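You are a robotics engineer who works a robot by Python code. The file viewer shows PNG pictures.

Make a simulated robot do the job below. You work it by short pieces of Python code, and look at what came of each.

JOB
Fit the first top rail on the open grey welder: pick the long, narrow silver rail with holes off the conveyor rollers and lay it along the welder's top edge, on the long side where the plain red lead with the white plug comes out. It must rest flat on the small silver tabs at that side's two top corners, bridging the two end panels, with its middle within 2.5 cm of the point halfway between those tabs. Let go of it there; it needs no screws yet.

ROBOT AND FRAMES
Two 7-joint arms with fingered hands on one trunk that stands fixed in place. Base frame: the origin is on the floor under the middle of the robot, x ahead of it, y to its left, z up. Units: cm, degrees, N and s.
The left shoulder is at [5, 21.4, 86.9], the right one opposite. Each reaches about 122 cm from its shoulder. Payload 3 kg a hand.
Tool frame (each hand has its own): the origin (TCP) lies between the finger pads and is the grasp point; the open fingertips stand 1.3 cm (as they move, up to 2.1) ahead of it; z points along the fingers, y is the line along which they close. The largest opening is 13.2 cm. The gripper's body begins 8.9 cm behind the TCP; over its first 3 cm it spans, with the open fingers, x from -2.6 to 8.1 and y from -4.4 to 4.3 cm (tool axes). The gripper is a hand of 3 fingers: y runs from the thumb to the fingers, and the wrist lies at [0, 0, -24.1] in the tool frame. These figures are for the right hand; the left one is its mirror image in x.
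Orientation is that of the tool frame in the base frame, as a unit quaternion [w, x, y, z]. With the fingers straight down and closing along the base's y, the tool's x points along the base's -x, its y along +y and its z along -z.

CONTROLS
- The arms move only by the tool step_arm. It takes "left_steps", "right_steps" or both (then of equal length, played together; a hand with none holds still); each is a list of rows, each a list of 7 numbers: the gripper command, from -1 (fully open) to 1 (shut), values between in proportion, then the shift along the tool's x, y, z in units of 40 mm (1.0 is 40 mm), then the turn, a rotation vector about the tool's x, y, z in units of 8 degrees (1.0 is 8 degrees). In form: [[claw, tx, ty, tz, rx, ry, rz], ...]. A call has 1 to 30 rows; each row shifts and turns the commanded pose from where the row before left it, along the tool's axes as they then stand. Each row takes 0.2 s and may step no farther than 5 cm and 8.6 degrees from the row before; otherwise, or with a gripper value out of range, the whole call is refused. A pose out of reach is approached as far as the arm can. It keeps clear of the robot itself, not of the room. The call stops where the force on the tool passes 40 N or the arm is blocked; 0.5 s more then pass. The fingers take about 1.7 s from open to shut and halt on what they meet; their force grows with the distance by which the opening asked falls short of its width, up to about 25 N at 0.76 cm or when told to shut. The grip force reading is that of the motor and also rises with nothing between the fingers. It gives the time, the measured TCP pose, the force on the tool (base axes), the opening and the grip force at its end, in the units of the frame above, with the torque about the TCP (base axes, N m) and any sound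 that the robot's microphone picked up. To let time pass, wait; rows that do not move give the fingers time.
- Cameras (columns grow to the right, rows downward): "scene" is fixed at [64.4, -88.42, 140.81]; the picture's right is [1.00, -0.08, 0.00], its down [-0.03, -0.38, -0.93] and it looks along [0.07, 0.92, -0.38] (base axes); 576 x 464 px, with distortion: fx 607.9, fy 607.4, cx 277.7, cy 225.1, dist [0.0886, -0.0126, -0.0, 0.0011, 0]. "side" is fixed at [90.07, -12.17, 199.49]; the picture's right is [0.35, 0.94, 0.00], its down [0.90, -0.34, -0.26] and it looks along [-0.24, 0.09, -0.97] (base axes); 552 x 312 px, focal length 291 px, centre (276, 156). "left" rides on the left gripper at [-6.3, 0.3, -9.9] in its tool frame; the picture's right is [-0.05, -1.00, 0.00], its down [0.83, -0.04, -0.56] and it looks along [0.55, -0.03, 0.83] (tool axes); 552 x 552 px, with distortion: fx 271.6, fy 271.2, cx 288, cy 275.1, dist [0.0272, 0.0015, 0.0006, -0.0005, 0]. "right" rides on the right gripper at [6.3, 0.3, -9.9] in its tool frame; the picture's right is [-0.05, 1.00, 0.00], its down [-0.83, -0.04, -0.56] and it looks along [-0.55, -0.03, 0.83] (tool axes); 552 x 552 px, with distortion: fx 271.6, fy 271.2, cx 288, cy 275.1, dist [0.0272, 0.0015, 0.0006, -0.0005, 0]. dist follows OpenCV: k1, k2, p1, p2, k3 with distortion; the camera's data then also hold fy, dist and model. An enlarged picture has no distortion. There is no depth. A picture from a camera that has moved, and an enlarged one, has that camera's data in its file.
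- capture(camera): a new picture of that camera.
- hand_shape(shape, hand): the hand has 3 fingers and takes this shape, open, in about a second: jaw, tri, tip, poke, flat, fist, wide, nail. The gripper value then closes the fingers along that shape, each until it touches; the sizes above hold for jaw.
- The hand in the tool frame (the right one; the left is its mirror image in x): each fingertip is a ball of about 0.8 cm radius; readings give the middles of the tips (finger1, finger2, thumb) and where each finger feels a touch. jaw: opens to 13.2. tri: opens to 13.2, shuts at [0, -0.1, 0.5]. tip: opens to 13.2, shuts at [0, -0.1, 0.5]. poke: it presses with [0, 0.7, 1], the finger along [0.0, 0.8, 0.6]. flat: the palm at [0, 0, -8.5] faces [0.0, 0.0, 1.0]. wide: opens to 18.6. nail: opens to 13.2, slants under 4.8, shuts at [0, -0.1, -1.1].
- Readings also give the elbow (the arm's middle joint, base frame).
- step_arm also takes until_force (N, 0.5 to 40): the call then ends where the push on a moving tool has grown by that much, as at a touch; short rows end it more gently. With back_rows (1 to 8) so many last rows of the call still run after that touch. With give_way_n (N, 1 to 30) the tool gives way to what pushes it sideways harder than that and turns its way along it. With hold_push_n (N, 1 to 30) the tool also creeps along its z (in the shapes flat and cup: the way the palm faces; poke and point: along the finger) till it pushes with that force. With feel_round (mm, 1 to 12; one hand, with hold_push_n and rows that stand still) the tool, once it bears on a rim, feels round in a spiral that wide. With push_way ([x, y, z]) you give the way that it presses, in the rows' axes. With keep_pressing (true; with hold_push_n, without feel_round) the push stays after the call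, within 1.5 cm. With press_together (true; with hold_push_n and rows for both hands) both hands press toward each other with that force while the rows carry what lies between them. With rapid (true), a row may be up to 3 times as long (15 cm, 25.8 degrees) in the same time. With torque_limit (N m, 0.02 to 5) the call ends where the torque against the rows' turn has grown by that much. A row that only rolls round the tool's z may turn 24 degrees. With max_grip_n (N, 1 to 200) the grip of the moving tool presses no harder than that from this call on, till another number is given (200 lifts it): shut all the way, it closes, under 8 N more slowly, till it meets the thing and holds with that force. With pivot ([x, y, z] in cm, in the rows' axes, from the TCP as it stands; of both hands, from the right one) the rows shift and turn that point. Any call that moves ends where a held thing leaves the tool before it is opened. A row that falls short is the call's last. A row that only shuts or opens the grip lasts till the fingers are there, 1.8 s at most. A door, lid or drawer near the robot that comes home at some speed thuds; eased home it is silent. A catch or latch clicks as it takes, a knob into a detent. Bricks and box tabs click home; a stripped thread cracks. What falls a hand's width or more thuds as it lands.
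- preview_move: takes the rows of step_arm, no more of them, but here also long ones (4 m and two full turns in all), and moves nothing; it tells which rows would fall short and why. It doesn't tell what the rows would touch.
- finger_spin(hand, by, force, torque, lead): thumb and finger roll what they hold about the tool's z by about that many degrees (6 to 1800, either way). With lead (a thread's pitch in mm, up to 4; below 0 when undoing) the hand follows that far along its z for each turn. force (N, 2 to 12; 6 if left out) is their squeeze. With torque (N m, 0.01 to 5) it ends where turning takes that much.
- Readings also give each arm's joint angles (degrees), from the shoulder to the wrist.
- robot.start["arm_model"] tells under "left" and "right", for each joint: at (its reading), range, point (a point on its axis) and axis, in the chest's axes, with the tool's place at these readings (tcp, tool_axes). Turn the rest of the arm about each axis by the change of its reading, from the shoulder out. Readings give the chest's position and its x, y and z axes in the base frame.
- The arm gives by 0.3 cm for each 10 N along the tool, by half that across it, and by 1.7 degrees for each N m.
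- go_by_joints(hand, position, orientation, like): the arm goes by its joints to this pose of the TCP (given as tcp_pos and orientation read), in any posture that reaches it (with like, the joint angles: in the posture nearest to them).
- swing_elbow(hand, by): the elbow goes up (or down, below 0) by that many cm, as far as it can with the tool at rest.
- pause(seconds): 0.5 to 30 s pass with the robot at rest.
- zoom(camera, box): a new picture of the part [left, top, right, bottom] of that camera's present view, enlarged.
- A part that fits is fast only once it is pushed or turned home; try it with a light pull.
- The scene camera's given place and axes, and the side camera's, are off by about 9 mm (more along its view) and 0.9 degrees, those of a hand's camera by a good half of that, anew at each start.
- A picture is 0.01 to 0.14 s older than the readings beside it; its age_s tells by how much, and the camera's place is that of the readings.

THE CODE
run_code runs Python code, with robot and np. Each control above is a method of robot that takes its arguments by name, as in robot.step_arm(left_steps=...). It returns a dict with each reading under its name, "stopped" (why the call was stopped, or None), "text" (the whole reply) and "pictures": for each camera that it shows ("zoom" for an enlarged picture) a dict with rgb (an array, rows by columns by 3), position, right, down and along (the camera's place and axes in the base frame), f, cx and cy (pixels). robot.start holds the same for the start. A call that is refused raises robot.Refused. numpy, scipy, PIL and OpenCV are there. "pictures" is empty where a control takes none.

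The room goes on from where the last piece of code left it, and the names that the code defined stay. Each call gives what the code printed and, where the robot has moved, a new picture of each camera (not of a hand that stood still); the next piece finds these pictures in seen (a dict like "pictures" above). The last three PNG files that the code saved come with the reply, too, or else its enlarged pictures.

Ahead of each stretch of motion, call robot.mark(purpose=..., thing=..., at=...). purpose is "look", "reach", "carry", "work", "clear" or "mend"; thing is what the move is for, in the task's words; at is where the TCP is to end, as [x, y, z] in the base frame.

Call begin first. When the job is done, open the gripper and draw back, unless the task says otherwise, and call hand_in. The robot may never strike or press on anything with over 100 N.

Request:
begin()

```text
The code runs in /workdir/runs/start0.
time_s: 0.0
left_tcp_pos: [40.63, 16.03, 126.12]
left_orientation: [0.001, 0.052, 0.999, -0.001]
left_ft_force: [0.2, -0.5, 0.1]
left_moment: [0.03, 0.01, 0.02]
left_opening: 13.16
left_grasp_force: 0.0
left_shape: jaw
left_fingertips: [[-1.16, 7.45, 0.58], [1.16, 7.32, 0.58], [-0.02, -7.49, 0.43]]
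left_joint angles: [-4.1, -0.4, -2.0, 16.5, 4.5, 38.4, 90.0]
left_elbow: [15.98, 18.43, 151.86]
right_tcp_pos: [45.51, -27.88, 120.28]
right_orientation: [0.001, 0.052, 0.999, 0.0]
right_ft_force: [0.3, -0.2, 0.0]
right_moment: [0.04, 0.0, -0.01]
right_opening: 13.17
right_grasp_force: 0.1
right_shape: jaw
right_fingertips: [[1.18, 7.4, 0.53], [-1.18, 7.44, 0.46], [0.03, -7.5, 0.35]]
right_joint angles: [7.1, 1.1, 1.1, 18.3, -2.3, 34.5, -91.9]
right_elbow: [20.58, -24.48, 149.91]
chest position: [0.01, -0.04, 95.47]
chest axes: [[1.0, 0.0, 0.0], [0.0, 1.0, 0.0], [0.0, 0.0, 1.0]]
at 0 s; pictures: scene, right, left, side
```

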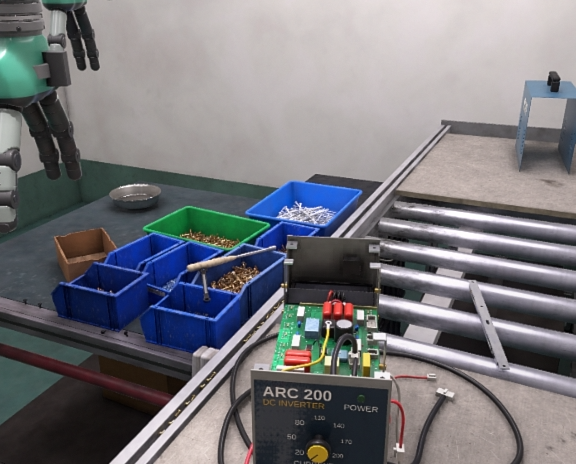

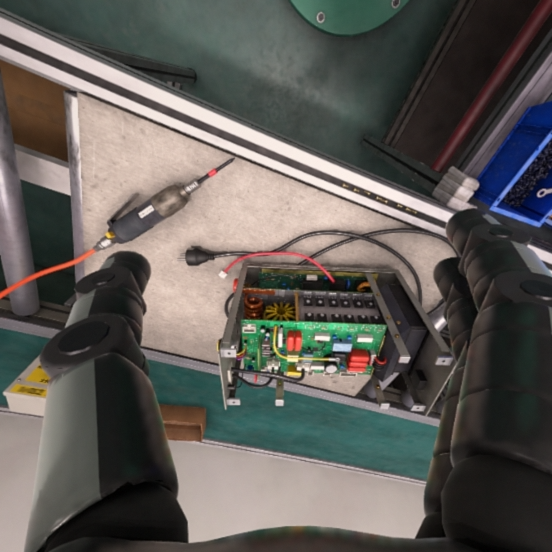

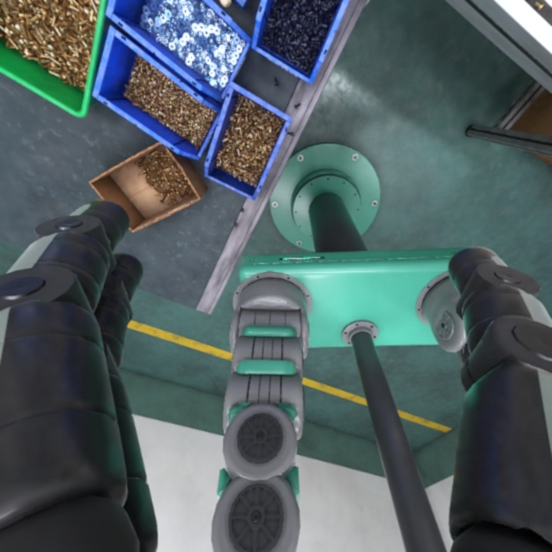

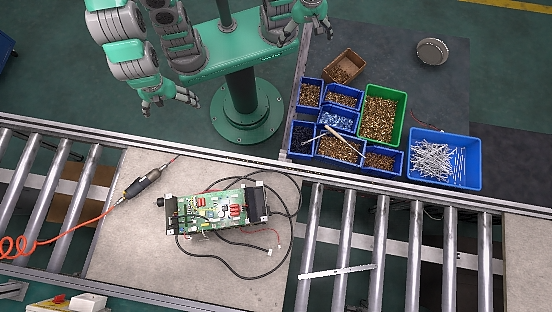

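```python
import json
from PIL import Image
print(robot.start.keys())
print(json.dumps(robot.start["arm_model"]))
for k,p in robot.start["pictures"].items():
    print(k,{a:b for a,b in p.items() if a!='rgb'})
z1=robot.zoom(camera="side",box=[150,160,300,260])
z2=robot.zoom(camera="side",box=[280,235,400,305])
z3=robot.zoom(camera="scene",box=[230,220,470,464])
for z in (z1,z2,z3):
    print({a:b for a,b in z['pictures']['zoom'].items() if a!='rgb'}, z['pictures']['zoom']['rgb'].shape)
```

```text
dict_keys(['stopped', 'text', 'time_s', 'left_tcp_pos', 'left_orientation', 'left_ft_force', 'left_moment', 'left_opening', 'left_grasp_force', 'left_shape', 'left_fingertips', 'left_joint angles', 'left_elbow', 'right_tcp_pos', 'right_orientation', 'right_ft_force', 'right_moment', 'right_opening', 'right_grasp_force', 'right_shape', 'right_fingertips', 'right_joint angles', 'right_elbow', 'chest position', 'chest axes', 'pictures', 'arm_model'])
{"left": {"at": [-4.14, -0.36, -2.01, 16.49, 4.46, 38.36, 89.99], "range": [[-141.0, 141.0], [-24.0, 37.0], [-36.0, 36.0], [-17.0, 37.0], [-164.0, 164.0], [-39.0, 39.0], [-172.0, 172.0]], "point": [[5.0, 21.38, -8.5], [4.86, 21.39, 15.15], [4.55, 21.14, 30.3], [15.93, 18.48, 56.57], [22.75, 17.77, 59.78], [40.66, 15.9, 54.87], [40.65, 15.9, 48.87]], "axis": [[0.0, 0.0, 1.0], [0.2166, 2.9922, 0.0], [-1.9944, 0.1444, -0.0378], [0.2828, 3.9801, 0.281], [-0.9009, 0.0939, -0.4237], [0.3112, 2.9838, -0.0003], [0.0003, 0.0001, 1.0]], "slides": [false, false, false, false, false, false, false], "tcp": [40.65, 15.9, 30.74], "tool_axes": [[-0.9946, 0.1038, 0.0003], [0.1038, 0.9946, -0.0001], [-0.0003, -0.0001, -1.0]]}, "right": {"at": [7.15, 1.12, 1.1, 18.26, -2.26, 34.52, -91.85], "range": [[-141.0, 141.0], [-24.0, 37.0], [-36.0, 36.0], [-17.0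, 37.0], [-164.0, 164.0], [-39.0, 39.0], [-172.0, 172.0]], "point": [[5.0, -21.37, -8.5], [5.44, -21.43, 15.14], [6.31, -21.69, 30.27], [20.6, -24.45, 54.67], [27.9, -25.45, 56.44], [45.47, -27.86, 49.03], [45.47, -27.86, 43.03]], "axis": [[0.0, 0.0, -1.0], [0.3733, 2.9767, 0.0], [1.981, -0.2484, -0.1176], [0.5063, 3.9649, 0.1533], [0.9631, -0.1321, 0.2347], [0.4075, 2.9722, 0.0], [0.0001, 0.0, -1.0]], "slides": [false, false, false, false, false, false, false], "tcp": [45.47, -27.86, 24.9], "tool_axes": [[-0.9946, 0.1037, -0.0001], [0.1037, 0.9946, 0.0], [0.0001, 0.0, -1.0]]}}
scene {'position': array([ 64.4 , -88.42, 140.81]), 'right': array([ 0.9968, -0.0798,  0.    ]), 'down': array([-0.0301, -0.3757, -0.9263]), 'along': array([ 0.074 ,  0.9233, -0.3769]), 'f': 607.9, 'cx': 277.7, 'cy': 225.1, 'fy': 607.4, 'dist': array([ 0.0886, -0.0126, -0.    ,  0.0011,  0.    ]), 'model': 'radial', 'age_s': 0.093}
right {'position': array([ 39.32, -26.99, 130.07]), 'right': array([ 0.1548,  0.988 , -0.0011]), 'down': array([ 0.8217, -0.1281,  0.5554]), 'along': array([ 0.5486, -0.0868, -0.8316]), 'f': 271.6, 'cx': 288.0, 'cy': 275.1, 'fy': 271.2, 'dist': array([ 0.0272,  0.0015,  0.0006, -0.0005,  0.    ]), 'model': 'radial', 'age_s': 0.097}
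left {'position': array([ 47.04,  15.63, 135.97]), 'right': array([-5.160e-02, -9.986e-01,  6.000e-04]), 'down': array([-0.8306,  0.0433,  0.5553]), 'along': array([-0.5545,  0.0282, -0.8317]), 'f': 271.6, 'cx': 288.0, 'cy': 275.1, 'fy': 271.2, 'dist': array([ 0.0272,  0.0015,  0.0006, -0.0005,  0.    ]), 'model': 'radial', 'age_s': 0.079}
side {'position': array([ 90.07, -12.17, 199.49]), 'right': array([0.3517, 0.9361, 0.    ]), 'down': array([ 0.9038, -0.3395, -0.2605]), 'along': array([-0.2439,  0.0916, -0.9655]), 'f': 291.2, 'cx': 276.0, 'cy': 156.0, 'age_s': 0.095}
{'position': array([ 90.07, -12.17, 199.49]), 'right': array([0.3517, 0.9361, 0.    ]), 'down': array([ 0.9038, -0.3395, -0.2605]), 'along': array([-0.2439,  0.0916, -0.9655]), 'f': 908.5, 'cx': 435.1, 'cy': -12.5, 'age_s': 0.095} (312, 552, 3)
{'position': array([ 90.07, -12.17, 199.49]), 'right': array([0.3517, 0.9361, 0.    ]), 'down': array([ 0.9038, -0.3395, -0.2605]), 'along': array([-0.2439,  0.0916, -0.9655]), 'f': 1297.8, 'cx': -9.3, 'cy': -352.1, 'age_s': 0.095} (312, 552, 3)
{'position': array([ 64.4 , -88.42, 140.81]), 'right': array([ 0.9968, -0.0798,  0.    ]), 'down': array([-0.0301, -0.3757, -0.9263]), 'along': array([ 0.074 ,  0.9233, -0.3769]), 'f': 1162.2, 'cx': 151.5, 'cy': 9.7, 'age_s': 0.093} (461, 576, 3)
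at 0 s; pictures: 002_zoom.png, 003_zoom.png, 004_zoom.png
```

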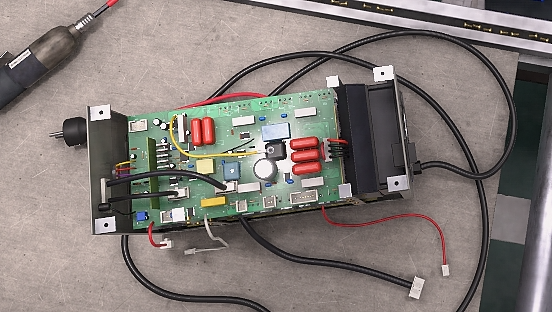

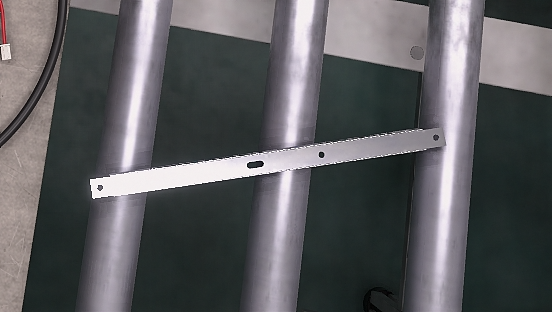

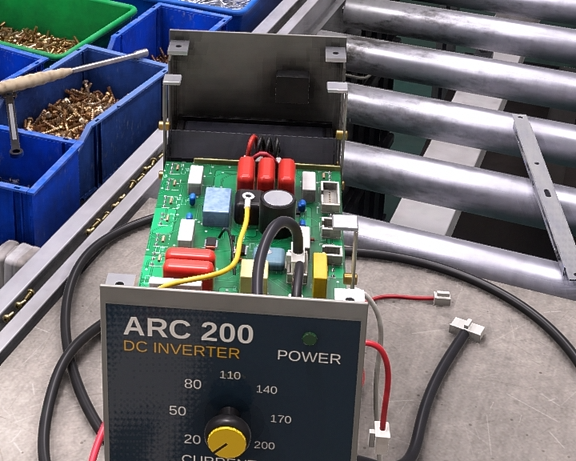

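```python
z4=robot.zoom(camera="right",box=[170,210,460,430])
z5=robot.zoom(camera="right",box=[200,230,350,340])
z6=robot.zoom(camera="scene",box=[340,340,470,464])
```

```text
at 0 s; pictures: 005_zoom.png, 006_zoom.png, 007_zoom.png
```

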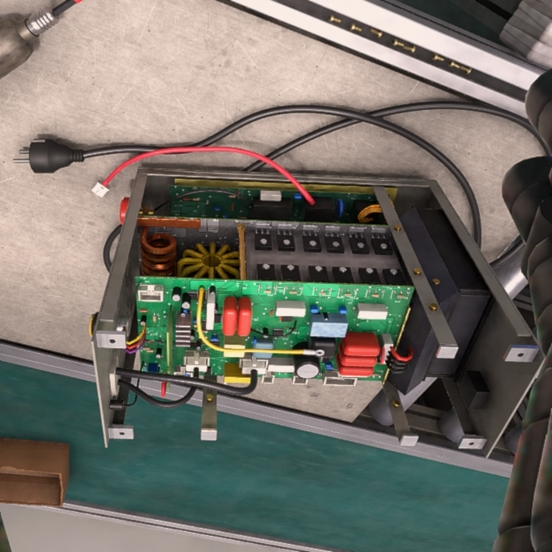

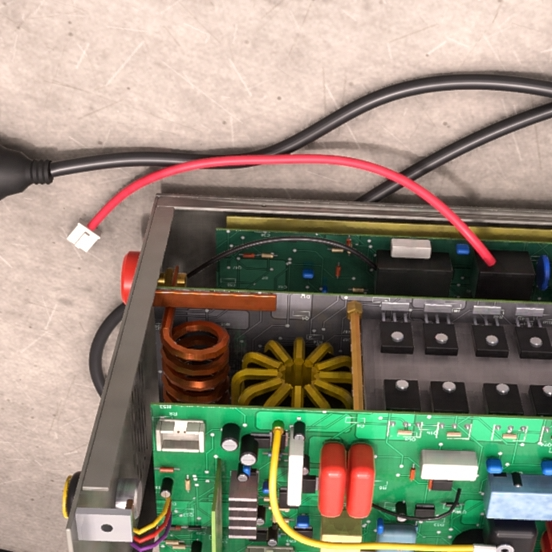

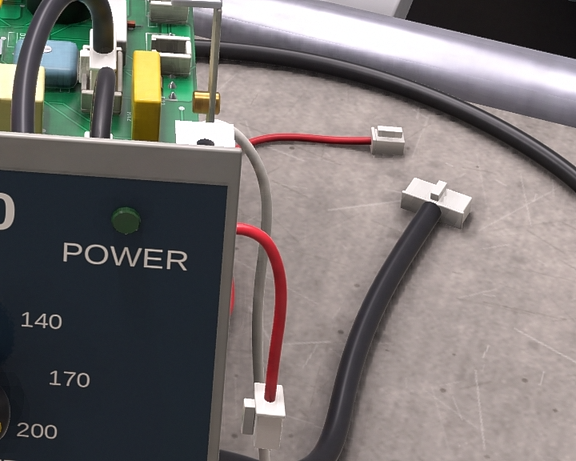

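```python
z7=robot.zoom(camera="side",box=[230,215,295,260])
z8=robot.zoom(camera="side",box=[170,205,235,250])
z9=robot.zoom(camera="scene",box=[385,355,455,410])
```

```text
at 0 s; pictures: 008_zoom.png, 009_zoom.png, 010_zoom.png
```

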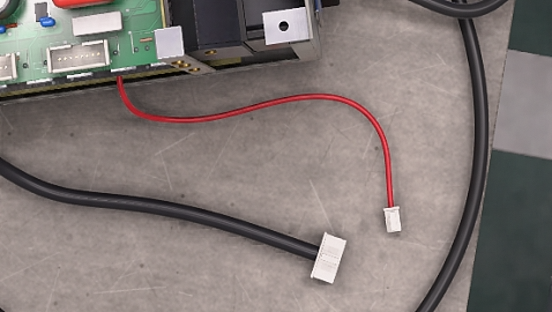

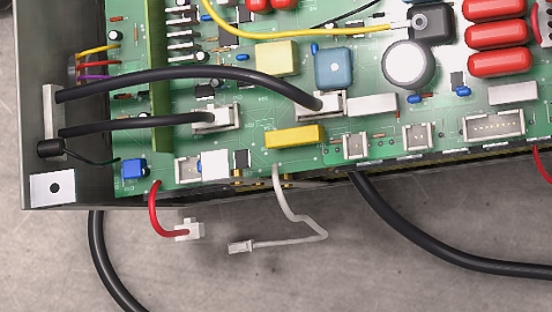

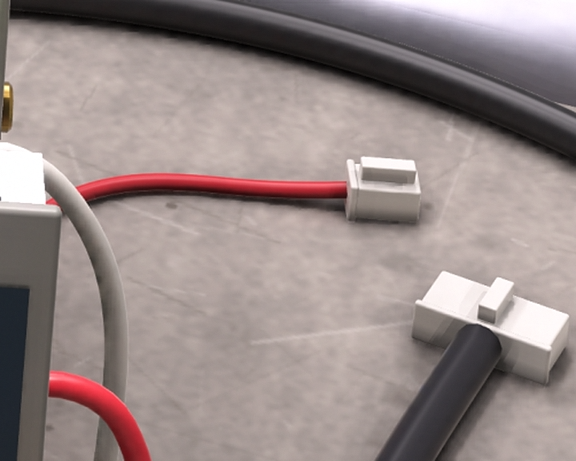

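```python
z10=robot.zoom(camera="right",box=[205,240,275,295])
z11=robot.zoom(camera="side",box=[180,170,260,215])
z12=robot.zoom(camera="scene",box=[372,385,442,464])
```

```text
at 0 s; pictures: 011_zoom.png, 012_zoom.png, 013_zoom.png
```

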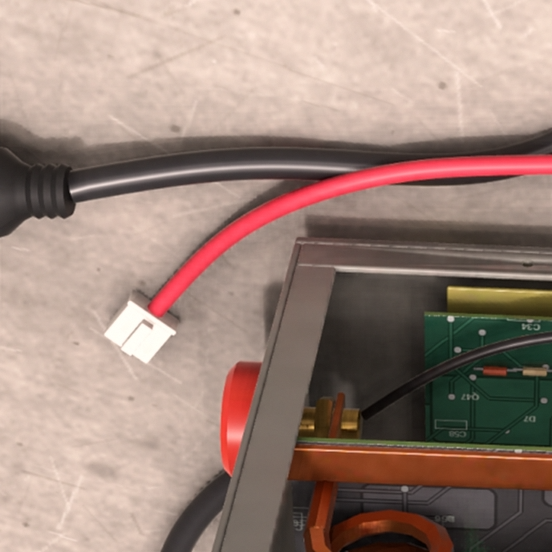

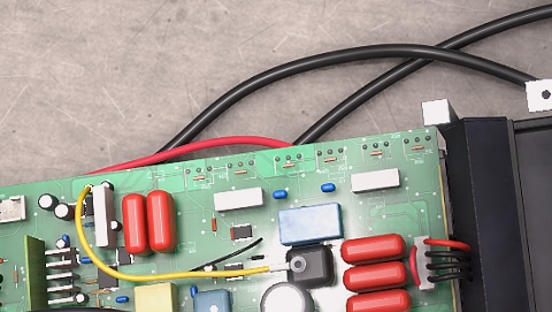

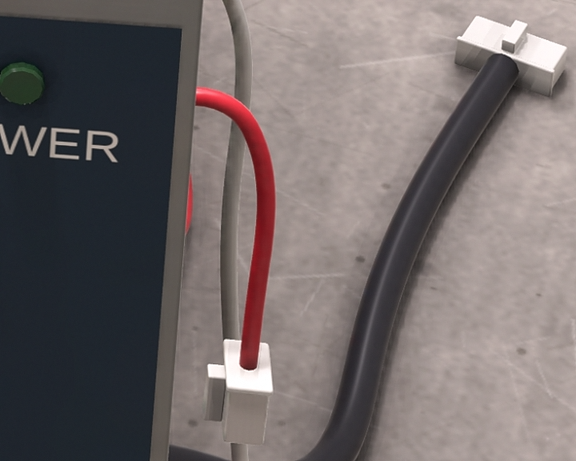

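```python
z13=robot.zoom(camera="scene",box=[440,272,540,378])
z14=robot.zoom(camera="scene",box=[275,228,395,324])
z15=robot.zoom(camera="scene",box=[245,320,405,410])
```

```text
at 0 s; pictures: 014_zoom.png, 015_zoom.png, 016_zoom.png
```

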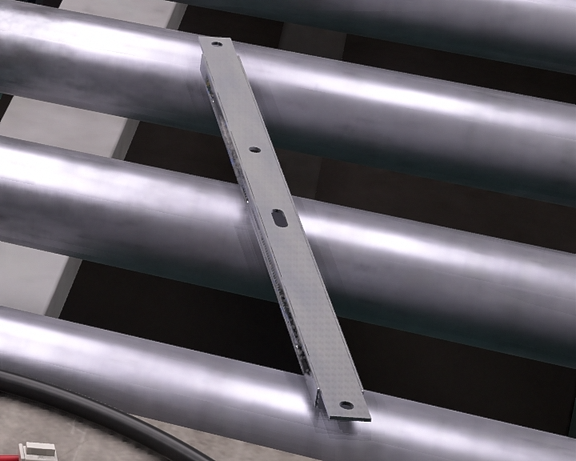

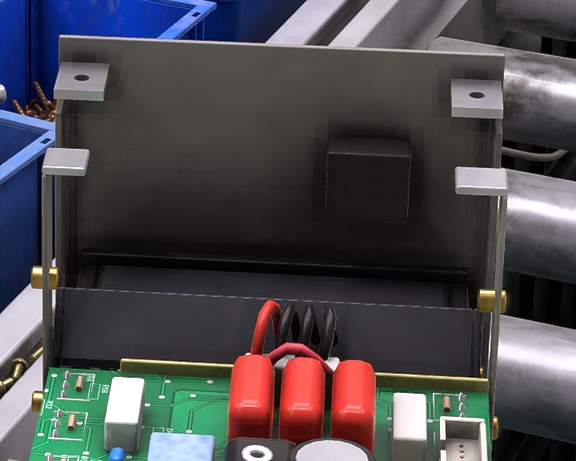

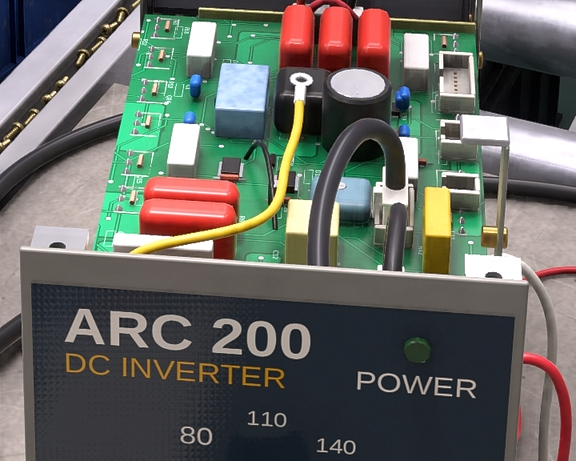

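```python
z16=robot.zoom(camera="right",box=[210,330,310,420])
z17=robot.zoom(camera="right",box=[365,335,465,425])
z18=robot.zoom(camera="side",box=[215,173,285,228])
```

```text
at 0 s; pictures: 017_zoom.png, 018_zoom.png, 019_zoom.png
```

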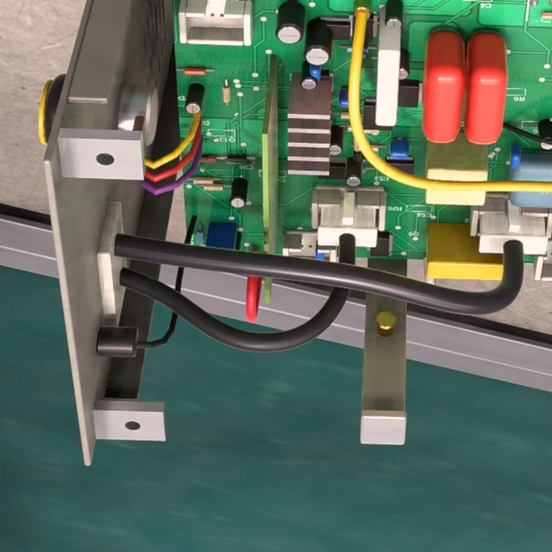

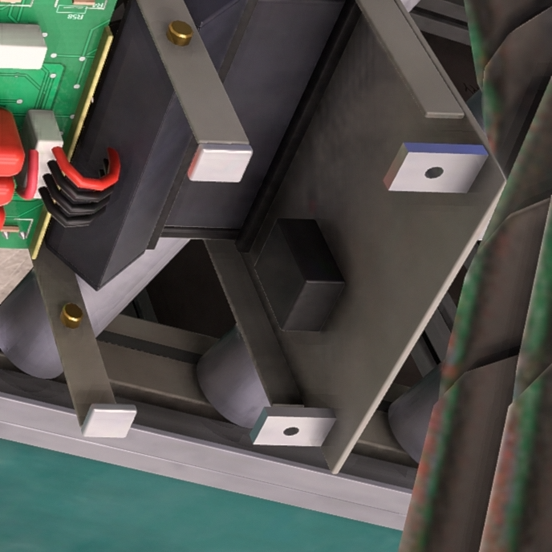

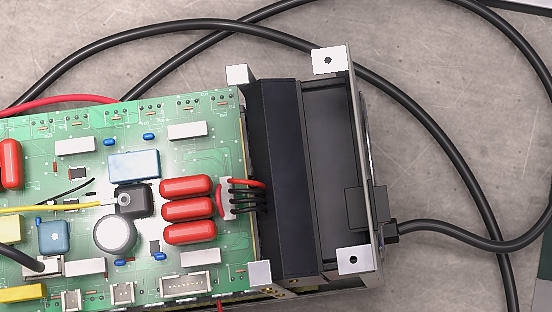

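```python
import cv2
from scipy.spatial.transform import Rotation as Rot
np.set_printoptions(precision=2,suppress=True)
def P(z): return z['pictures']['zoom'] if 'pictures' in z else z
def ray(p,u,v):
    p=P(p)
    if 'dist' in p and p['dist'] is not None:
        K=np.array([[p['f'],0,p['cx']],[0,p.get('fy',p['f']),p['cy']],[0,0,1]])
        x,y=cv2.undistortPoints(np.array([[[u,v]]],float),K,np.array(p['dist'],float))[0,0]
    else:
        x=(u-p['cx'])/p['f']; y=(v-p['cy'])/p['f']
    d=x*np.array(p['right'])+y*np.array(p['down'])+np.array(p['along'])
    return np.array(p['position'],float),d/np.linalg.norm(d)
def tri(*obs):
    A=np.zeros((3,3));b=np.zeros(3);rs=[ray(*o) for o in obs]
    for o,d in rs:
        M=np.eye(3)-np.outer(d,d);A+=M;b+=M@o
    X=np.linalg.solve(A,b)
    return X,np.array([np.linalg.norm(np.cross(X-o,d)) for o,d in rs])
def onz(p,u,v,z):
    o,d=ray(p,u,v);return o+d*(z-o[2])/d[2]
def proj(p,X):
    p=P(p);d=np.array(X)-p['position']
    c=np.array([d@p['right'],d@p['down'],d@p['along']])
    if 'dist' in p:
        K=np.array([[p['f'],0,p['cx']],[0,p.get('fy',p['f']),p['cy']],[0,0,1]])
        return cv2.projectPoints(c[None],np.zeros(3),np.zeros(3),K,np.array(p['dist'],float))[0][0,0]
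    return np.array([p['cx']+p['f']*c[0]/c[2],p['cy']+p['f']*c[1]/c[2]])
obs={
'nearFront':[(z15,58,245),(z16,104.5,159),(z1,101,112)],
'farFront':[(z15,493,274),(z16,133,426),(z1,105,225)],
'nearRear':[(z14,82,77),(z17,434,172),(z18,329,60)],
'farRear':[(z14,477,95),(z17,291,431),(z18,353,260)],
'postNearRear':[(z14,67,156),(z17,220,166),(z18,237,74)],
'postFarRear':[(z14,481,175),(z17,108,423),(z18,259,273)],
'postFarFront':[(z15,484,127),(z16,383,430),(z1,180,214)],
'railA':[(z13,347,405),(z2,100,188)],
'railSlot':[(z13,280,218),(z2,255,165)],
'railHole':[(z13,255,150),(z2,321,155)],
'railB':[(z13,217,44),(z2,436,137.5)],
}
pts={}
for k,o in obs.items():
    X,e=tri(*o);pts[k]=X;print(k,X,e, '| scene+side',tri(o[0],o[-1])[0])
print(np.linalg.norm(pts['railA']-pts['railB']),np.linalg.norm(pts['nearFront']-pts['nearRear']),np.linalg.norm(pts['farFront']-pts['farRear']),np.linalg.norm(pts['farFront']-pts['nearFront']))
```

```text
nearFront [ 66.72 -39.63 105.92] [0.18 0.46 0.49] | scene+side [ 66.79 -39.99 106.37]
farFront [ 77.82 -42.02 106.01] [0.25 0.6  0.62] | scene+side [ 77.81 -42.45 106.6 ]
nearRear [ 72.75 -11.21 105.96] [0.41 0.46 0.61] | scene+side [ 72.92 -11.55 106.43]
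farRear [ 83.82 -13.59 106.02] [0.43 0.59 0.69] | scene+side [ 83.92 -14.04 106.61]
postNearRear [ 71.74 -16.39 105.94] [0.37 0.47 0.56] | scene+side [ 71.91 -16.72 106.41]
postFarRear [ 82.71 -18.71 105.98] [0.43 0.59 0.64] | scene+side [ 82.81 -19.12 106.6 ]
postFarFront [ 79.3  -34.94 105.86] [0.26 0.48 0.48] | scene+side [ 79.33 -35.26 106.35]
railA [107.31  -8.87  82.9 ] [0.36 0.36] | scene+side [107.31  -8.87  82.9 ]
railSlot [110.1    4.01  82.98] [0.47 0.47] | scene+side [110.1    4.01  82.98]
railHole [111.28   9.53  83.01] [0.52 0.52] | scene+side [111.28   9.53  83.01]
railB [113.34  19.18  83.1 ] [0.59 0.59] | scene+side [113.34  19.18  83.1 ]
28.690508596246836 29.050390337037758 29.058815270293607 11.356392866925265
at 0 s; pictures: none, as the robot has not moved
```

```python
def reds(z,box):
    im=P(z)['rgb'][box[1]:box[3],box[0]:box[2]].reshape(-1,3).astype(float)
    m=(im[:,0]>1.8*im[:,1])&(im[:,0]>90)
    return m.sum(),np.median(im[m],0),np.percentile(im[m],85,axis=0)
print('side near',reds(z11,[90,130,300,180]))
print('side thin',reds(z7,[110,85,400,210]))
print('side short',reds(z8,[140,175,195,245]))
print('scene near',reds(z3,[80,420,105,461]))
print('scene thin',reds(z9,[80,165,345,205]))
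print('scene short',reds(z12,[200,85,285,365]))
za=robot.zoom(camera="scene",box=[478,340,522,376])
zb=robot.zoom(camera="scene",box=[456,274,500,310])
zc=robot.zoom(camera="right",box=[285,240,345,295])
```

```text
side near (np.int64(1549), array([220.,  71.,  89.]), array([243.,  84., 102.]))
side thin (np.int64(2130), array([159.,  49.,  55.]), array([197.,  73.,  80.]))
side short (np.int64(524), array([168.,  51.,  59.]), array([222.55,  70.55,  75.  ]))
scene near (np.int64(237), array([228.,  95., 111.]), array([255. , 123. , 142.6]))
scene thin (np.int64(3419), array([200.,  60.,  70.]), array([236.3,  95. , 106. ]))
scene short (np.int64(5375), array([127.,  34.,  39.]), array([167.,  49.,  57.]))
at 0 s; pictures: 020_zoom.png, 021_zoom.png, 022_zoom.png
```

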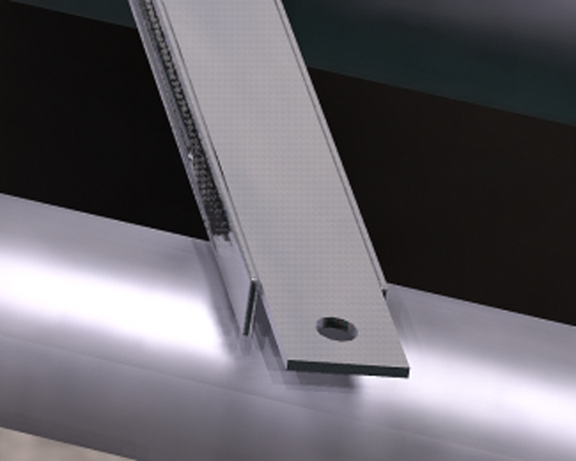

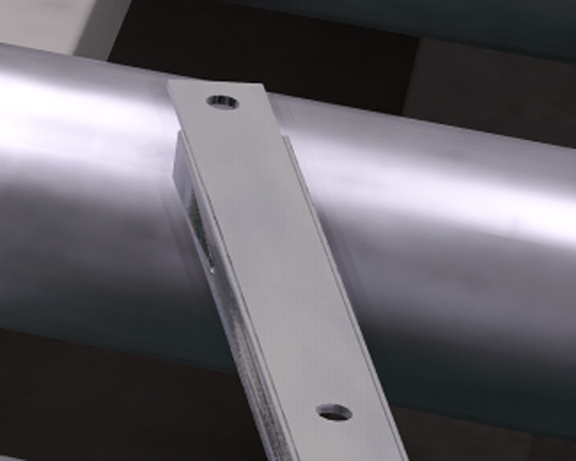

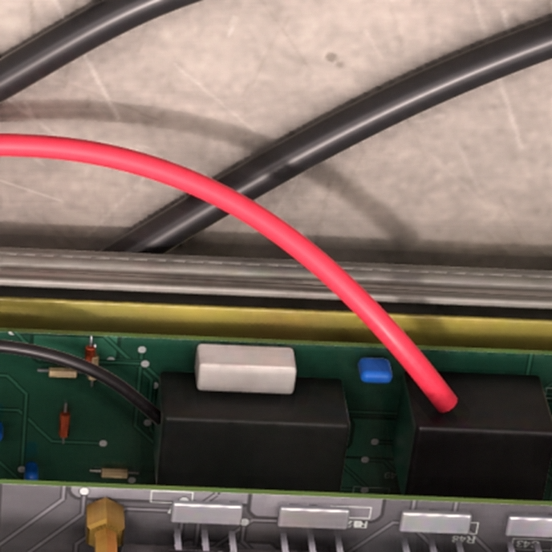

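```python
def Rq(q): return Rot.from_quat([q[1],q[2],q[3],q[0]])
def qR(R):
    q=R.as_quat(); return [q[3],q[0],q[1],q[2]]
state={h:(np.array(robot.start[h+'_tcp_pos']),Rq(robot.start[h+'_orientation'])) for h in('left','right')}
def row(p0,R0,p1,R1,g):
    return [float(g),*map(float,R0.inv().apply(p1-p0)/4),*map(float,np.degrees((R0.inv()*R1).as_rotvec())/8)]
def toolR(axdeg,tilt=0,flip=False):
    a=np.radians(axdeg); x=np.array([np.sin(a),np.cos(a),0]); 
    if flip: x=-x
    z=np.array([0,0,-1.]); y=np.cross(z,x)
    R=Rot.from_matrix(np.c_[x,y,z])
    along=np.array([np.sin(a),np.cos(a),0])
    return Rot.from_rotvec(-np.radians(tilt)*along)*R   # tilt>0: fingers point outward (+x)
print(toolR(12,20).as_matrix())
mid=(pts['railA']+pts['railB'])/2
for h in('left','right'):
    for tilt in(0,10,20,30):
        p0,R0=state[h]
        R1=toolR(12,tilt)
        p1=mid+[0,0,12]; p2=mid+[0,0,-0.5]
        r=robot.preview_move(**{h+'_steps':[row(p0,R0,p1,R1,0),row(p1,R1,p2,R1,0)]})
        print(h,tilt,r['text'])
# rollers
for nm,a,b in(('r1',(143,20),(105,300)),('r2',(298,20),(269,300)),('r3',(456,20),(434,300))):
    A=onz(z2,*a,80);B=onz(z2,*b,80);print(nm,A,B,np.degrees(np.arctan2(B[1]-A[1],B[0]-A[0])))
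```

```text
[[ 0.21  0.92  0.33]
 [ 0.98 -0.2  -0.07]
 [-0.    0.34 -0.94]]
left 0 left hand would fall short: row 1, 2 (row 1: joint 6 at its end (1 is at the shoulder); short by 44.4 cm and 55.0 degrees; no clear posture reaches the last pose from here)
left fingertips at the last pose, as now bent (base frame): [[117.2, 2.4, 81.8], [117.7, 4.7, 81.8], [102.9, 6.7, 81.9]]
left 10 left hand would fall short: row 1, 2 (row 1: joint 6 at its end (1 is at the shoulder); short by 36.5 cm and 45.0 degrees; no clear posture reaches the last pose from here)
left fingertips at the last pose, as now bent (base frame): [[117.2, 2.4, 83.1], [117.7, 4.7, 83.1], [103.1, 6.6, 80.6]]
left 20 left hand would fall short: row 1, 2 (row 1: joint 6 at its end (1 is at the shoulder); short by 29.3 cm and 37.0 degrees; no clear posture reaches the last pose from here)
left fingertips at the last pose, as now bent (base frame): [[117.0, 2.5, 84.3], [117.5, 4.8, 84.3], [103.5, 6.6, 79.4]]
left 30 left hand would fall short: row 1, 2 (row 1: the arm can't take that pose from this posture; short by 22.1 cm and 29.0 degrees; no clear posture reaches the last pose from here)
left fingertips at the last pose, as now bent (base frame): [[116.5, 2.5, 85.6], [117.0, 4.9, 85.6], [104.1, 6.4, 78.2]]
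right 0 right hand would fall short: row 1, 2 (row 1: joint 6 at its end (1 is at the shoulder); short by 43.2 cm and 54.0 degrees; no clear posture reaches the last pose from here)
right fingertips at the last pose, as now bent (base frame): [[117.7, 4.8, 81.8], [117.2, 2.5, 81.8], [102.9, 6.7, 82.0]]
right 10 right hand would fall short: row 1, 2 (row 1: joint 6 at its end (1 is at the shoulder); short by 36.6 cm and 46.0 degrees; no clear posture reaches the last pose from here)
right fingertips at the last pose, as now bent (base frame): [[117.7, 4.8, 83.1], [117.2, 2.5, 83.1], [103.0, 6.7, 80.7]]
right 20 right hand would fall short: row 1, 2 (row 1: joint 6 at its end (1 is at the shoulder); short by 30.5 cm and 39.0 degrees; no clear posture reaches the last pose from here)
right fingertips at the last pose, as now bent (base frame): [[117.4, 4.9, 84.4], [116.9, 2.5, 84.4], [103.4, 6.6, 79.4]]
right 30 right hand would fall short: row 1, 2 (row 1: the arm can't take that pose from this posture; short by 24.2 cm and 31.0 degrees; no clear posture reaches the last pose from here)
right fingertips at the last pose, as now bent (base frame): [[117.0, 5.0, 85.6], [116.5, 2.6, 85.6], [104.0, 6.5, 78.3]]
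r1 [96.56 -0.21 80.  ] [116.36 -11.79  80.  ] -30.332389652374246
r2 [101.39  12.63  80.  ] [121.2   1.1  80. ] -30.203089665760764
r3 [106.3   25.72  80.  ] [126.07  14.07  80.  ] -30.520798963971487
at 0 s; pictures: scene, side
```

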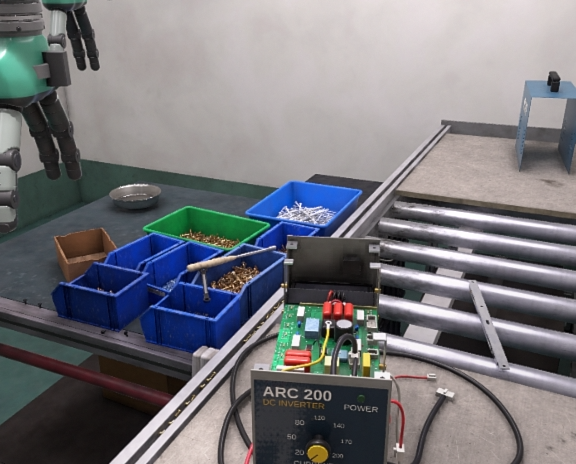

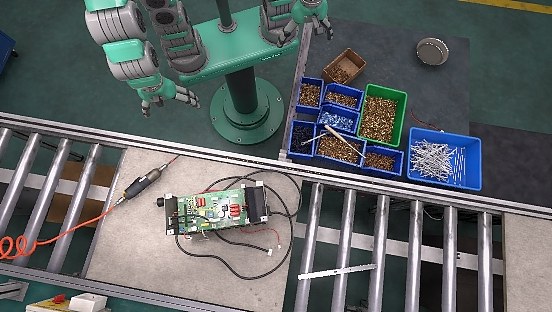

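```python
def reach(h,p1,R1,via=None):
    p0,R0=state[h]
    rows=[]
    for (p,R) in (via or [])+[(np.array(p1,float),R1)]:
        rows.append(row(p0,R0,p,R,0));p0,R0=p,R
    r=robot.preview_move(**{h+'_steps':rows})
    return r
r=reach('right',[80,-10,100],toolR(12,20));print({k:v for k,v in r.items() if k!='pictures'})
import time
t=time.time()
u=(pts['railB']-pts['railA']);u/=np.linalg.norm(u)
for h in('right','left'):
  for s in(-7,0,7):
    for tilt in(40,50,60,70,80):
        r=reach(h,mid+s*u+[0,0,-0.5],toolR(12,tilt))
        print(h,s,tilt,r['text'].split('\n')[0][:200])
print(time.time()-t)
```

```text
{'stopped': None, 'text': 'every row is in reach\nright fingertips at the last pose, as now bent (base frame): [[87.1, -10.3, 102.0], [86.6, -12.6, 102.0], [73.2, -8.5, 97.0]]', 'every row is in reach': '', 'right fingertips at the last pose, as now bent (base frame)': [[87.1, -10.3, 102.0], [86.6, -12.6, 102.0], [73.2, -8.5, 97.0]]}
right -7 40 right hand would fall short: row 1 (row 1: the arm can't take that pose from this posture; short by 10.2 cm and 13.0 degrees; no clear posture reaches the last pose from here; it does with the tool tu
right -7 50 right hand would fall short: row 1 (row 1: the arm can't take that pose from this posture; short by 5.5 cm and 8.0 degrees; no clear posture reaches the last pose from here; it does with the tool turn
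right -7 60 right hand would fall short: row 1 (row 1: the arm can't take that pose from this posture; short by 2.5 cm and 3.0 degrees; no clear posture reaches the last pose from here; it does with the tool turn
right -7 70 right hand would fall short: row 1 (row 1: the arm can't take that pose from this posture; short by 0.8 cm and 1.0 degrees; no clear posture reaches the last pose from here; it does with the tool turn
right -7 80 right hand would fall short: row 1 (row 1: the arm can't take that pose from this posture; short by 0.5 cm and 1.0 degrees; no clear posture reaches the last pose from here; it does with the tool turn
right 0 40 right hand would fall short: row 1 (row 1: the arm can't take that pose from this posture; short by 14.6 cm and 18.0 degrees; no clear posture reaches the last pose from here)
right 0 50 right hand would fall short: row 1 (row 1: the arm can't take that pose from this posture; short by 9.8 cm and 12.0 degrees; no clear posture reaches the last pose from here)
right 0 60 right hand would fall short: row 1 (row 1: the arm can't take that pose from this posture; short by 6.4 cm and 8.0 degrees; no clear posture reaches the last pose from here)
right 0 70 right hand would fall short: row 1 (row 1: the arm can't take that pose from this posture; short by 4.4 cm and 6.0 degrees; no clear posture reaches the last pose from here)
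right 0 80 right hand would fall short: row 1 (row 1: the arm can't take that pose from this posture; short by 3.6 cm and 5.0 degrees; no clear posture reaches the last pose from here)
right 7 40 right hand would fall short: row 1 (row 1: the arm can't take that pose from this posture; short by 19.6 cm and 24.0 degrees; no clear posture reaches the last pose from here)
right 7 50 right hand would fall short: row 1 (row 1: the arm can't take that pose from this posture; short by 14.5 cm and 18.0 degrees; no clear posture reaches the last pose from here)
right 7 60 right hand would fall short: row 1 (row 1: the arm can't take that pose from this posture; short by 10.9 cm and 14.0 degrees; no clear posture reaches the last pose from here)
right 7 70 right hand would fall short: row 1 (row 1: the arm can't take that pose from this posture; short by 8.4 cm and 11.0 degrees; no clear posture reaches the last pose from here)
right 7 80 right hand would fall short: row 1 (row 1: the arm can't take that pose from this posture; short by 7.3 cm and 10.0 degrees; no clear posture reaches the last pose from here)
left -7 40 left hand would fall short: row 1 (row 1: the arm can't take that pose from this posture; short by 10.7 cm and 13.0 degrees; no clear posture reaches the last pose from here; it does with the tool tur
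left -7 50 left hand would fall short: row 1 (row 1: the arm can't take that pose from this posture; short by 5.0 cm and 6.0 degrees; no clear posture reaches the last pose from here; it does with the tool turne
left -7 60 left hand would fall short: row 1 (row 1: the arm can't take that pose from this posture; short by 1.0 cm and 1.0 degrees; no clear posture reaches the last pose from here; it does with the tool turne
left -7 70 every row is in reach
left -7 80 every row is in reach
left 0 40 left hand would fall short: row 1 (row 1: the arm can't take that pose from this posture; short by 10.8 cm and 13.0 degrees; no clear posture reaches the last pose from here; it does with the tool tur
left 0 50 left hand would fall short: row 1 (row 1: the arm can't take that pose from this posture; short by 5.2 cm and 6.0 degrees; no clear posture reaches the last pose from here; it does with the tool turne
left 0 60 left hand would fall short: row 1 (row 1: the arm can't take that pose from this posture; short by 1.2 cm and 1.0 degrees; no clear posture reaches the last pose from here; it does with the tool turne
left 0 70 every row is in reach
left 0 80 every row is in reach
left 7 40 left hand would fall short: row 1 (row 1: the arm can't take that pose from this posture; short by 11.7 cm and 14.0 degrees; no clear posture reaches the last pose from here; it does with the tool tur
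left 7 50 left hand would fall short: row 1 (row 1: the arm can't take that pose from this posture; short by 6.1 cm and 7.0 degrees; no clear posture reaches the last pose from here; it does with the tool turne
left 7 60 left hand would fall short: row 1 (row 1: the arm can't take that pose from this posture; short by 2.2 cm and 3.0 degrees; no clear posture reaches the last pose from here; it does with the tool turne
left 7 70 every row is in reach
left 7 80 every row is in reach
8.10331130027771
at 0 s; pictures: scene, side
```

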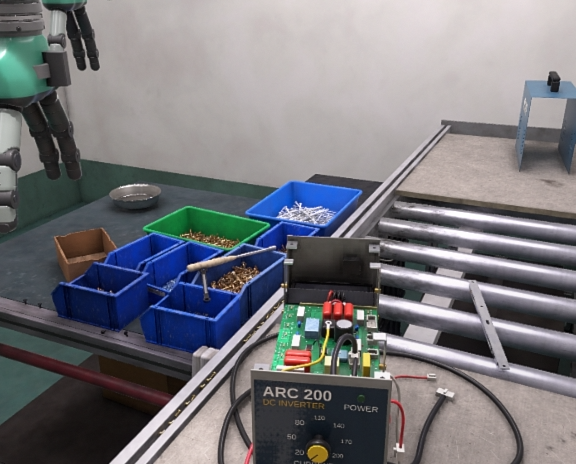

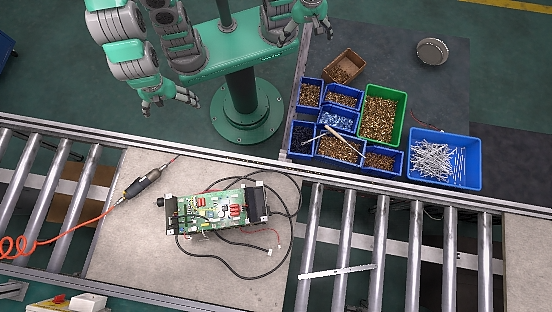

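```python
from scipy.optimize import least_squares
AM=robot.start['arm_model']; CH=np.array(robot.start['chest position'])
D=7.575
def rx(a):c,s=np.cos(a),np.sin(a);return np.array([[1,0,0],[0,c,-s],[0,s,c]])
def ry(a):c,s=np.cos(a),np.sin(a);return np.array([[c,0,s],[0,1,0],[-s,0,c]])
def rz(a):c,s=np.cos(a),np.sin(a);return np.array([[c,-s,0],[s,c,0],[0,0,1]])
def fk(h,q,full=False):
    q=np.radians(q);sg=1 if h=='left' else -1
    p=CH+np.array([5,21.38*sg,-8.5]);R=rz(sg*q[0]);L=[p.copy()]
    def go(d):
        nonlocal p
        p=p+R[:,2]*d;L.append(p.copy())
    go(8.5);R=R@ry(q[1])
    for i in range(2):go(D);R=R@ry(q[1])
    for i in range(2):go(D);R=R@rx(-sg*q[2])
    for i in range(4):go(D);R=R@ry(q[3])
    go(D);R=R@rz(-sg*q[4])
    go(6.54);R=R@ry(q[5])
    for i in range(2):go(D);R=R@ry(q[5])
    go(6);R=R@rz(-sg*q[6]);go(18.13)
    R=R@rz(sg*np.pi/2)
    return (p,R,np.array(L)) if full else (p,R)
for h in('left','right'):
    p,R,L=fk(h,AM[h]['at'],True);print(p-CH,AM[h]['tcp']);print(R.T.round(3),AM[h]['tool_axes']);print(L[9]-CH,AM[h]['point'][3])
def ik(h,p,R,q0,w=0.002):
    rg=np.array(AM[h]['range']);q0=np.clip(q0,rg[:,0]+.01,rg[:,1]-.01)
    def f(q):
        a,B=fk(h,q);return np.r_[a-p,np.degrees(Rot.from_matrix(B.T@R.as_matrix()).as_rotvec())*0.5,w*(q-q0)]
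    s=least_squares(f,q0,bounds=(rg[:,0],rg[:,1]))
    return s.x,np.linalg.norm(s.fun[:3]),np.linalg.norm(s.fun[3:6])*2
for s in(-3,):
  for tilt in(55,60,63,66,70,75,80,90):
    R=toolR(12,tilt);p=mid+s*u+0.7*R.as_matrix()[:,2]
    q,e1,e2=ik('left',p,R,np.array([-10,30,0,0,0,5,0.]))
    print(tilt,q,round(e1,2),round(e2,2))
    if tilt in(66,70):print(fk('left',q,True)[2])
tm=(pts['nearFront']+pts['nearRear'])/2
for tilt in(80,90,100):
    R=toolR(12,tilt);p=tm-3*u
    q,e1,e2=ik('left',p,R,np.array([-40,10,0,25,0,-15,0.]))
    print(tilt,q,round(e1,2),round(e2,2))
    if tilt==90:print(fk('left',q,True)[2])
zd=robot.zoom(camera="scene",box=[0,0,200,240])
ze=robot.zoom(camera="side",box=[270,70,500,230])
```

```text
[40.64 15.9  30.73] [40.65, 15.9, 30.74]
[[-0.99  0.1   0.  ]
 [ 0.1   0.99 -0.  ]
 [-0.   -0.   -1.  ]] [[-0.9946, 0.1038, 0.0003], [0.1038, 0.9946, -0.0001], [-0.0003, -0.0001, -1.0]]
[15.93 18.49 56.57] [15.93, 18.48, 56.57]
[ 45.46 -27.87  24.9 ] [45.47, -27.86, 24.9]
[[ 0.99 -0.1   0.  ]
 [-0.1  -0.99  0.  ]
 [ 0.   -0.   -1.  ]] [[-0.9946, 0.1037, -0.0001], [0.1037, 0.9946, 0.0], [0.0001, 0.0, -1.0]]
[ 20.59 -24.46  54.66] [20.6, -24.45, 54.67]
55 [-9.94 33.79  0.06 -3.79  2.84 12.29 -3.44] 1.97 1.97
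60 [-9.9  34.18  0.06 -3.62  3.65 10.36 -4.19] 1.1 0.93
63 [-9.87 34.45  0.06 -3.51  4.33  9.11 -4.83] 0.61 0.45
66 [-9.82 34.73  0.05 -3.39  5.25  7.78 -5.72] 0.17 0.11
[[  5.01  21.34  86.97]
 [  5.01  21.34  95.47]
 [  9.26  20.6  101.7 ]
 [ 16.25  19.39 104.35]
 [ 23.49  18.14 102.5 ]
 [ 30.73  16.9  100.64]
 [ 37.96  15.66  98.78]
 [ 45.3   14.4   97.36]
 [ 52.7   13.13  96.38]
 [ 60.15  11.86  95.85]
 [ 67.62  10.58  95.77]
 [ 74.06   9.47  95.69]
 [ 81.43   8.11  94.59]
 [ 88.57   6.7   92.48]
 [ 93.94   5.56  90.05]
 [110.15   2.12  82.71]]
70 [-5.16 33.37 -3.16 -0.24  1.04  3.64 -2.27] 0.0 0.0
[[  5.01  21.34  86.97]
 [  5.01  21.34  95.47]
 [  9.16  20.97 101.8 ]
 [ 16.09  20.34 104.79]
 [ 23.52  19.67 103.46]
 [ 30.9   18.58 102.13]
 [ 38.2   17.08 100.81]
 [ 45.52  15.59  99.52]
 [ 52.83  14.09  98.26]
 [ 60.16  12.59  97.03]
 [ 67.48  11.09  95.83]
 [ 73.81   9.79  94.79]
 [ 81.05   8.3   93.12]
 [ 88.16   6.8   90.99]
 [ 93.67   5.63  88.94]
 [110.34   2.09  82.74]]
75 [-4.21 32.89 -3.78  1.72 -0.67 -0.16 -0.51] 0.0 0.0
80 [-4.66 33.12 -3.45  2.52 -2.06 -3.12  0.84] 0.0 0.0
90 [-5.86 35.53 -2.57  0.9  -3.53 -6.71  1.86] 0.0 0.0
80 [-56.97  12.08   5.84  25.73  48.95 -18.73 -36.66] 0.0 0.0
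90 [-57.88  13.29   6.84  26.84  38.83 -23.58 -27.89] 0.0 0.0
[[  5.01  21.34  86.97]
 [  5.01  21.34  95.47]
 [  5.94  19.87 102.84]
 [  7.74  17.   109.62]
 [ 10.32  12.89 115.43]
 [ 13.65   9.28 121.21]
 [ 17.67   6.24 126.86]
 [ 22.66   1.3  129.71]
 [ 27.53  -4.47 129.14]
 [ 31.25  -9.83 125.28]
 [ 33.   -13.62 118.96]
 [ 34.51 -16.89 113.5 ]
 [ 39.   -20.5  108.6 ]
 [ 45.5  -23.33 105.92]
 [ 51.37 -24.58 105.92]
 [ 69.1  -28.35 105.92]]
100 [-58.62  14.96   8.17  27.26  31.32 -28.4  -23.01] 0.0 0.0
at 0 s; pictures: 064_zoom.png, 065_zoom.png
```

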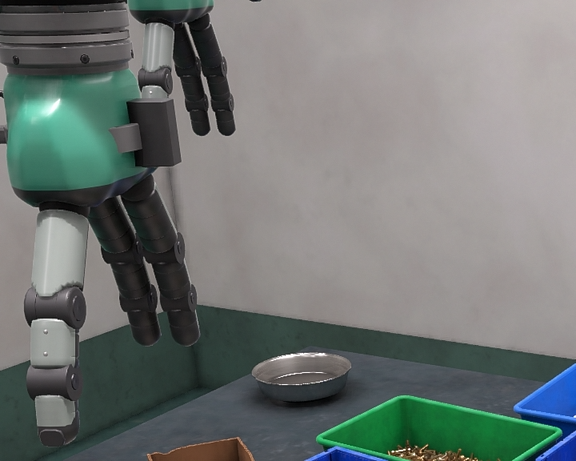

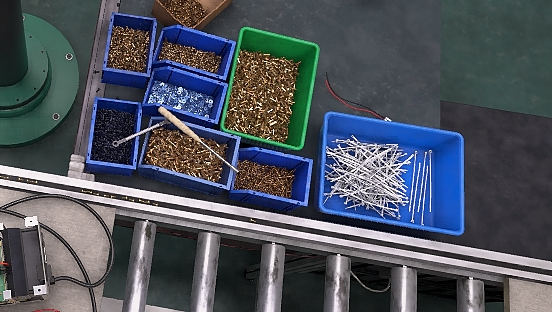

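```python
def fk(h,q,full=False):
    q=np.radians(q);sg=1 if h=='left' else -1
    p=CH+np.array([5,21.38*sg,-8.5]);R=rz(sg*q[0]);L=[p.copy()]
    def go(d):
        nonlocal p
        p=p+R[:,2]*d;L.append(p.copy())
    go(8.5);R=R@ry(q[1])
    for i in range(2):go(D);R=R@ry(q[1])
    for i in range(2):go(D);R=R@rx(-sg*q[2])
    for i in range(4):go(D);R=R@ry(q[3])
    go(D);R=R@rz(-sg*q[4])
    go(6.54);R=R@ry(q[5])
    for i in range(2):go(D);R=R@ry(q[5])
    go(6);R=R@rz(-sg*q[6]);go(18.13)
    R=R@rz(np.pi/2)
    return (p,R,np.array(L)) if full else (p,R)
print(fk('right',AM['right']['at'])[1].T.round(3))
zf=robot.zoom(camera="scene",box=[130,220,330,380])
zg=robot.zoom(camera="side",box=[275,105,415,185])
zh=robot.zoom(camera="side",box=[80,0,230,120])
```

```text
[[-0.99  0.1  -0.  ]
 [ 0.1   0.99 -0.  ]
 [ 0.   -0.   -1.  ]]
at 0 s; pictures: 066_zoom.png, 067_zoom.png, 068_zoom.png
```

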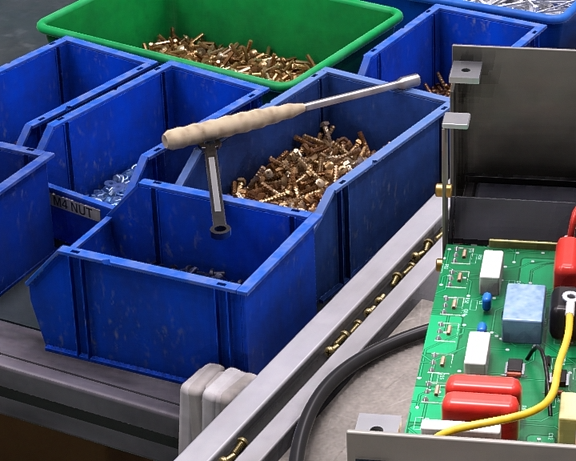

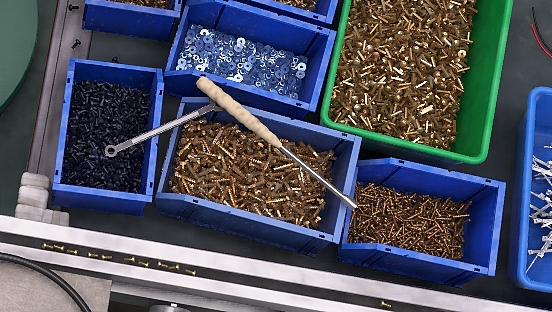

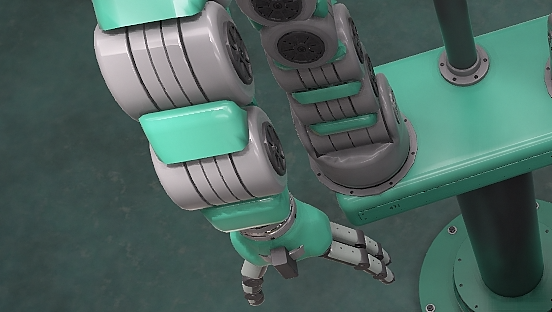

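```python
for k,o in {
'handle end':[(zf,168,139),(zg,200,81)],
'handle front':[(zf,304,107),(zg,278,145)],
'tool tip':[(zf,419,80),(zg,356,207)],
'wrench ring':[(zf,220,230),(zg,110,152)],
'black bin corner near':[(zf,245,290),(zg,150,199)],
'black bin corner far':[(zf,143,181),(zg,73,59)],
'black bin c3':[(zf,70,247),(zg,53,188)],
'brass bin corner':[(zf,326,69),(zg,361,136)],
'brass bin corner2':[(zf,335,181),(zg,157,197)],
}.items(): print(k,*tri(*o))
# arm width in the side picture
L=fk('right',AM['right']['at'],True)[2]
for i in range(10,16): print(i,L[i],proj(zh,L[i]), P(zh)['f']/((L[i]-P(zh)['position'])@P(zh)['along']))
```

```text
handle end [56.   22.32 86.68] [0.64 0.64]
handle front [65.44 27.2  86.53] [0.58 0.58]
tool tip [74.26 32.16 86.13] [0.66 0.66]
wrench ring [59.81 10.6  85.87] [0.57 0.57]
black bin corner near [62.77 14.38 78.69] [2.3 2.3]
black bin corner far [53.1   9.36 91.1 ] [1.8 1.8]
black bin c3 [56.5   3.36 87.96] [5.8 5.8]
brass bin corner [67.33 36.2  85.48] [0.64 0.64]
brass bin corner2 [66.89 12.8  88.03] [0.21 0.21]
10 [ 27.9  -25.5  151.91] [156.38 -90.93] 12.643787481733241
11 [ 34.2  -26.36 153.45] [151.43 -43.55] 13.333784018650345
12 [ 41.21 -27.32 150.74] [178.22  59.64] 13.145040526268724
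13 [ 45.46 -27.91 144.5 ] [222.26 155.58] 12.108107954898804
14 [ 45.47 -27.91 138.5 ] [253.49 194.13] 11.08157428736858
15 [ 45.47 -27.91 120.37] [322.26 278.99] 8.821652483532663
at 0 s; pictures: none, as the robot has not moved
```

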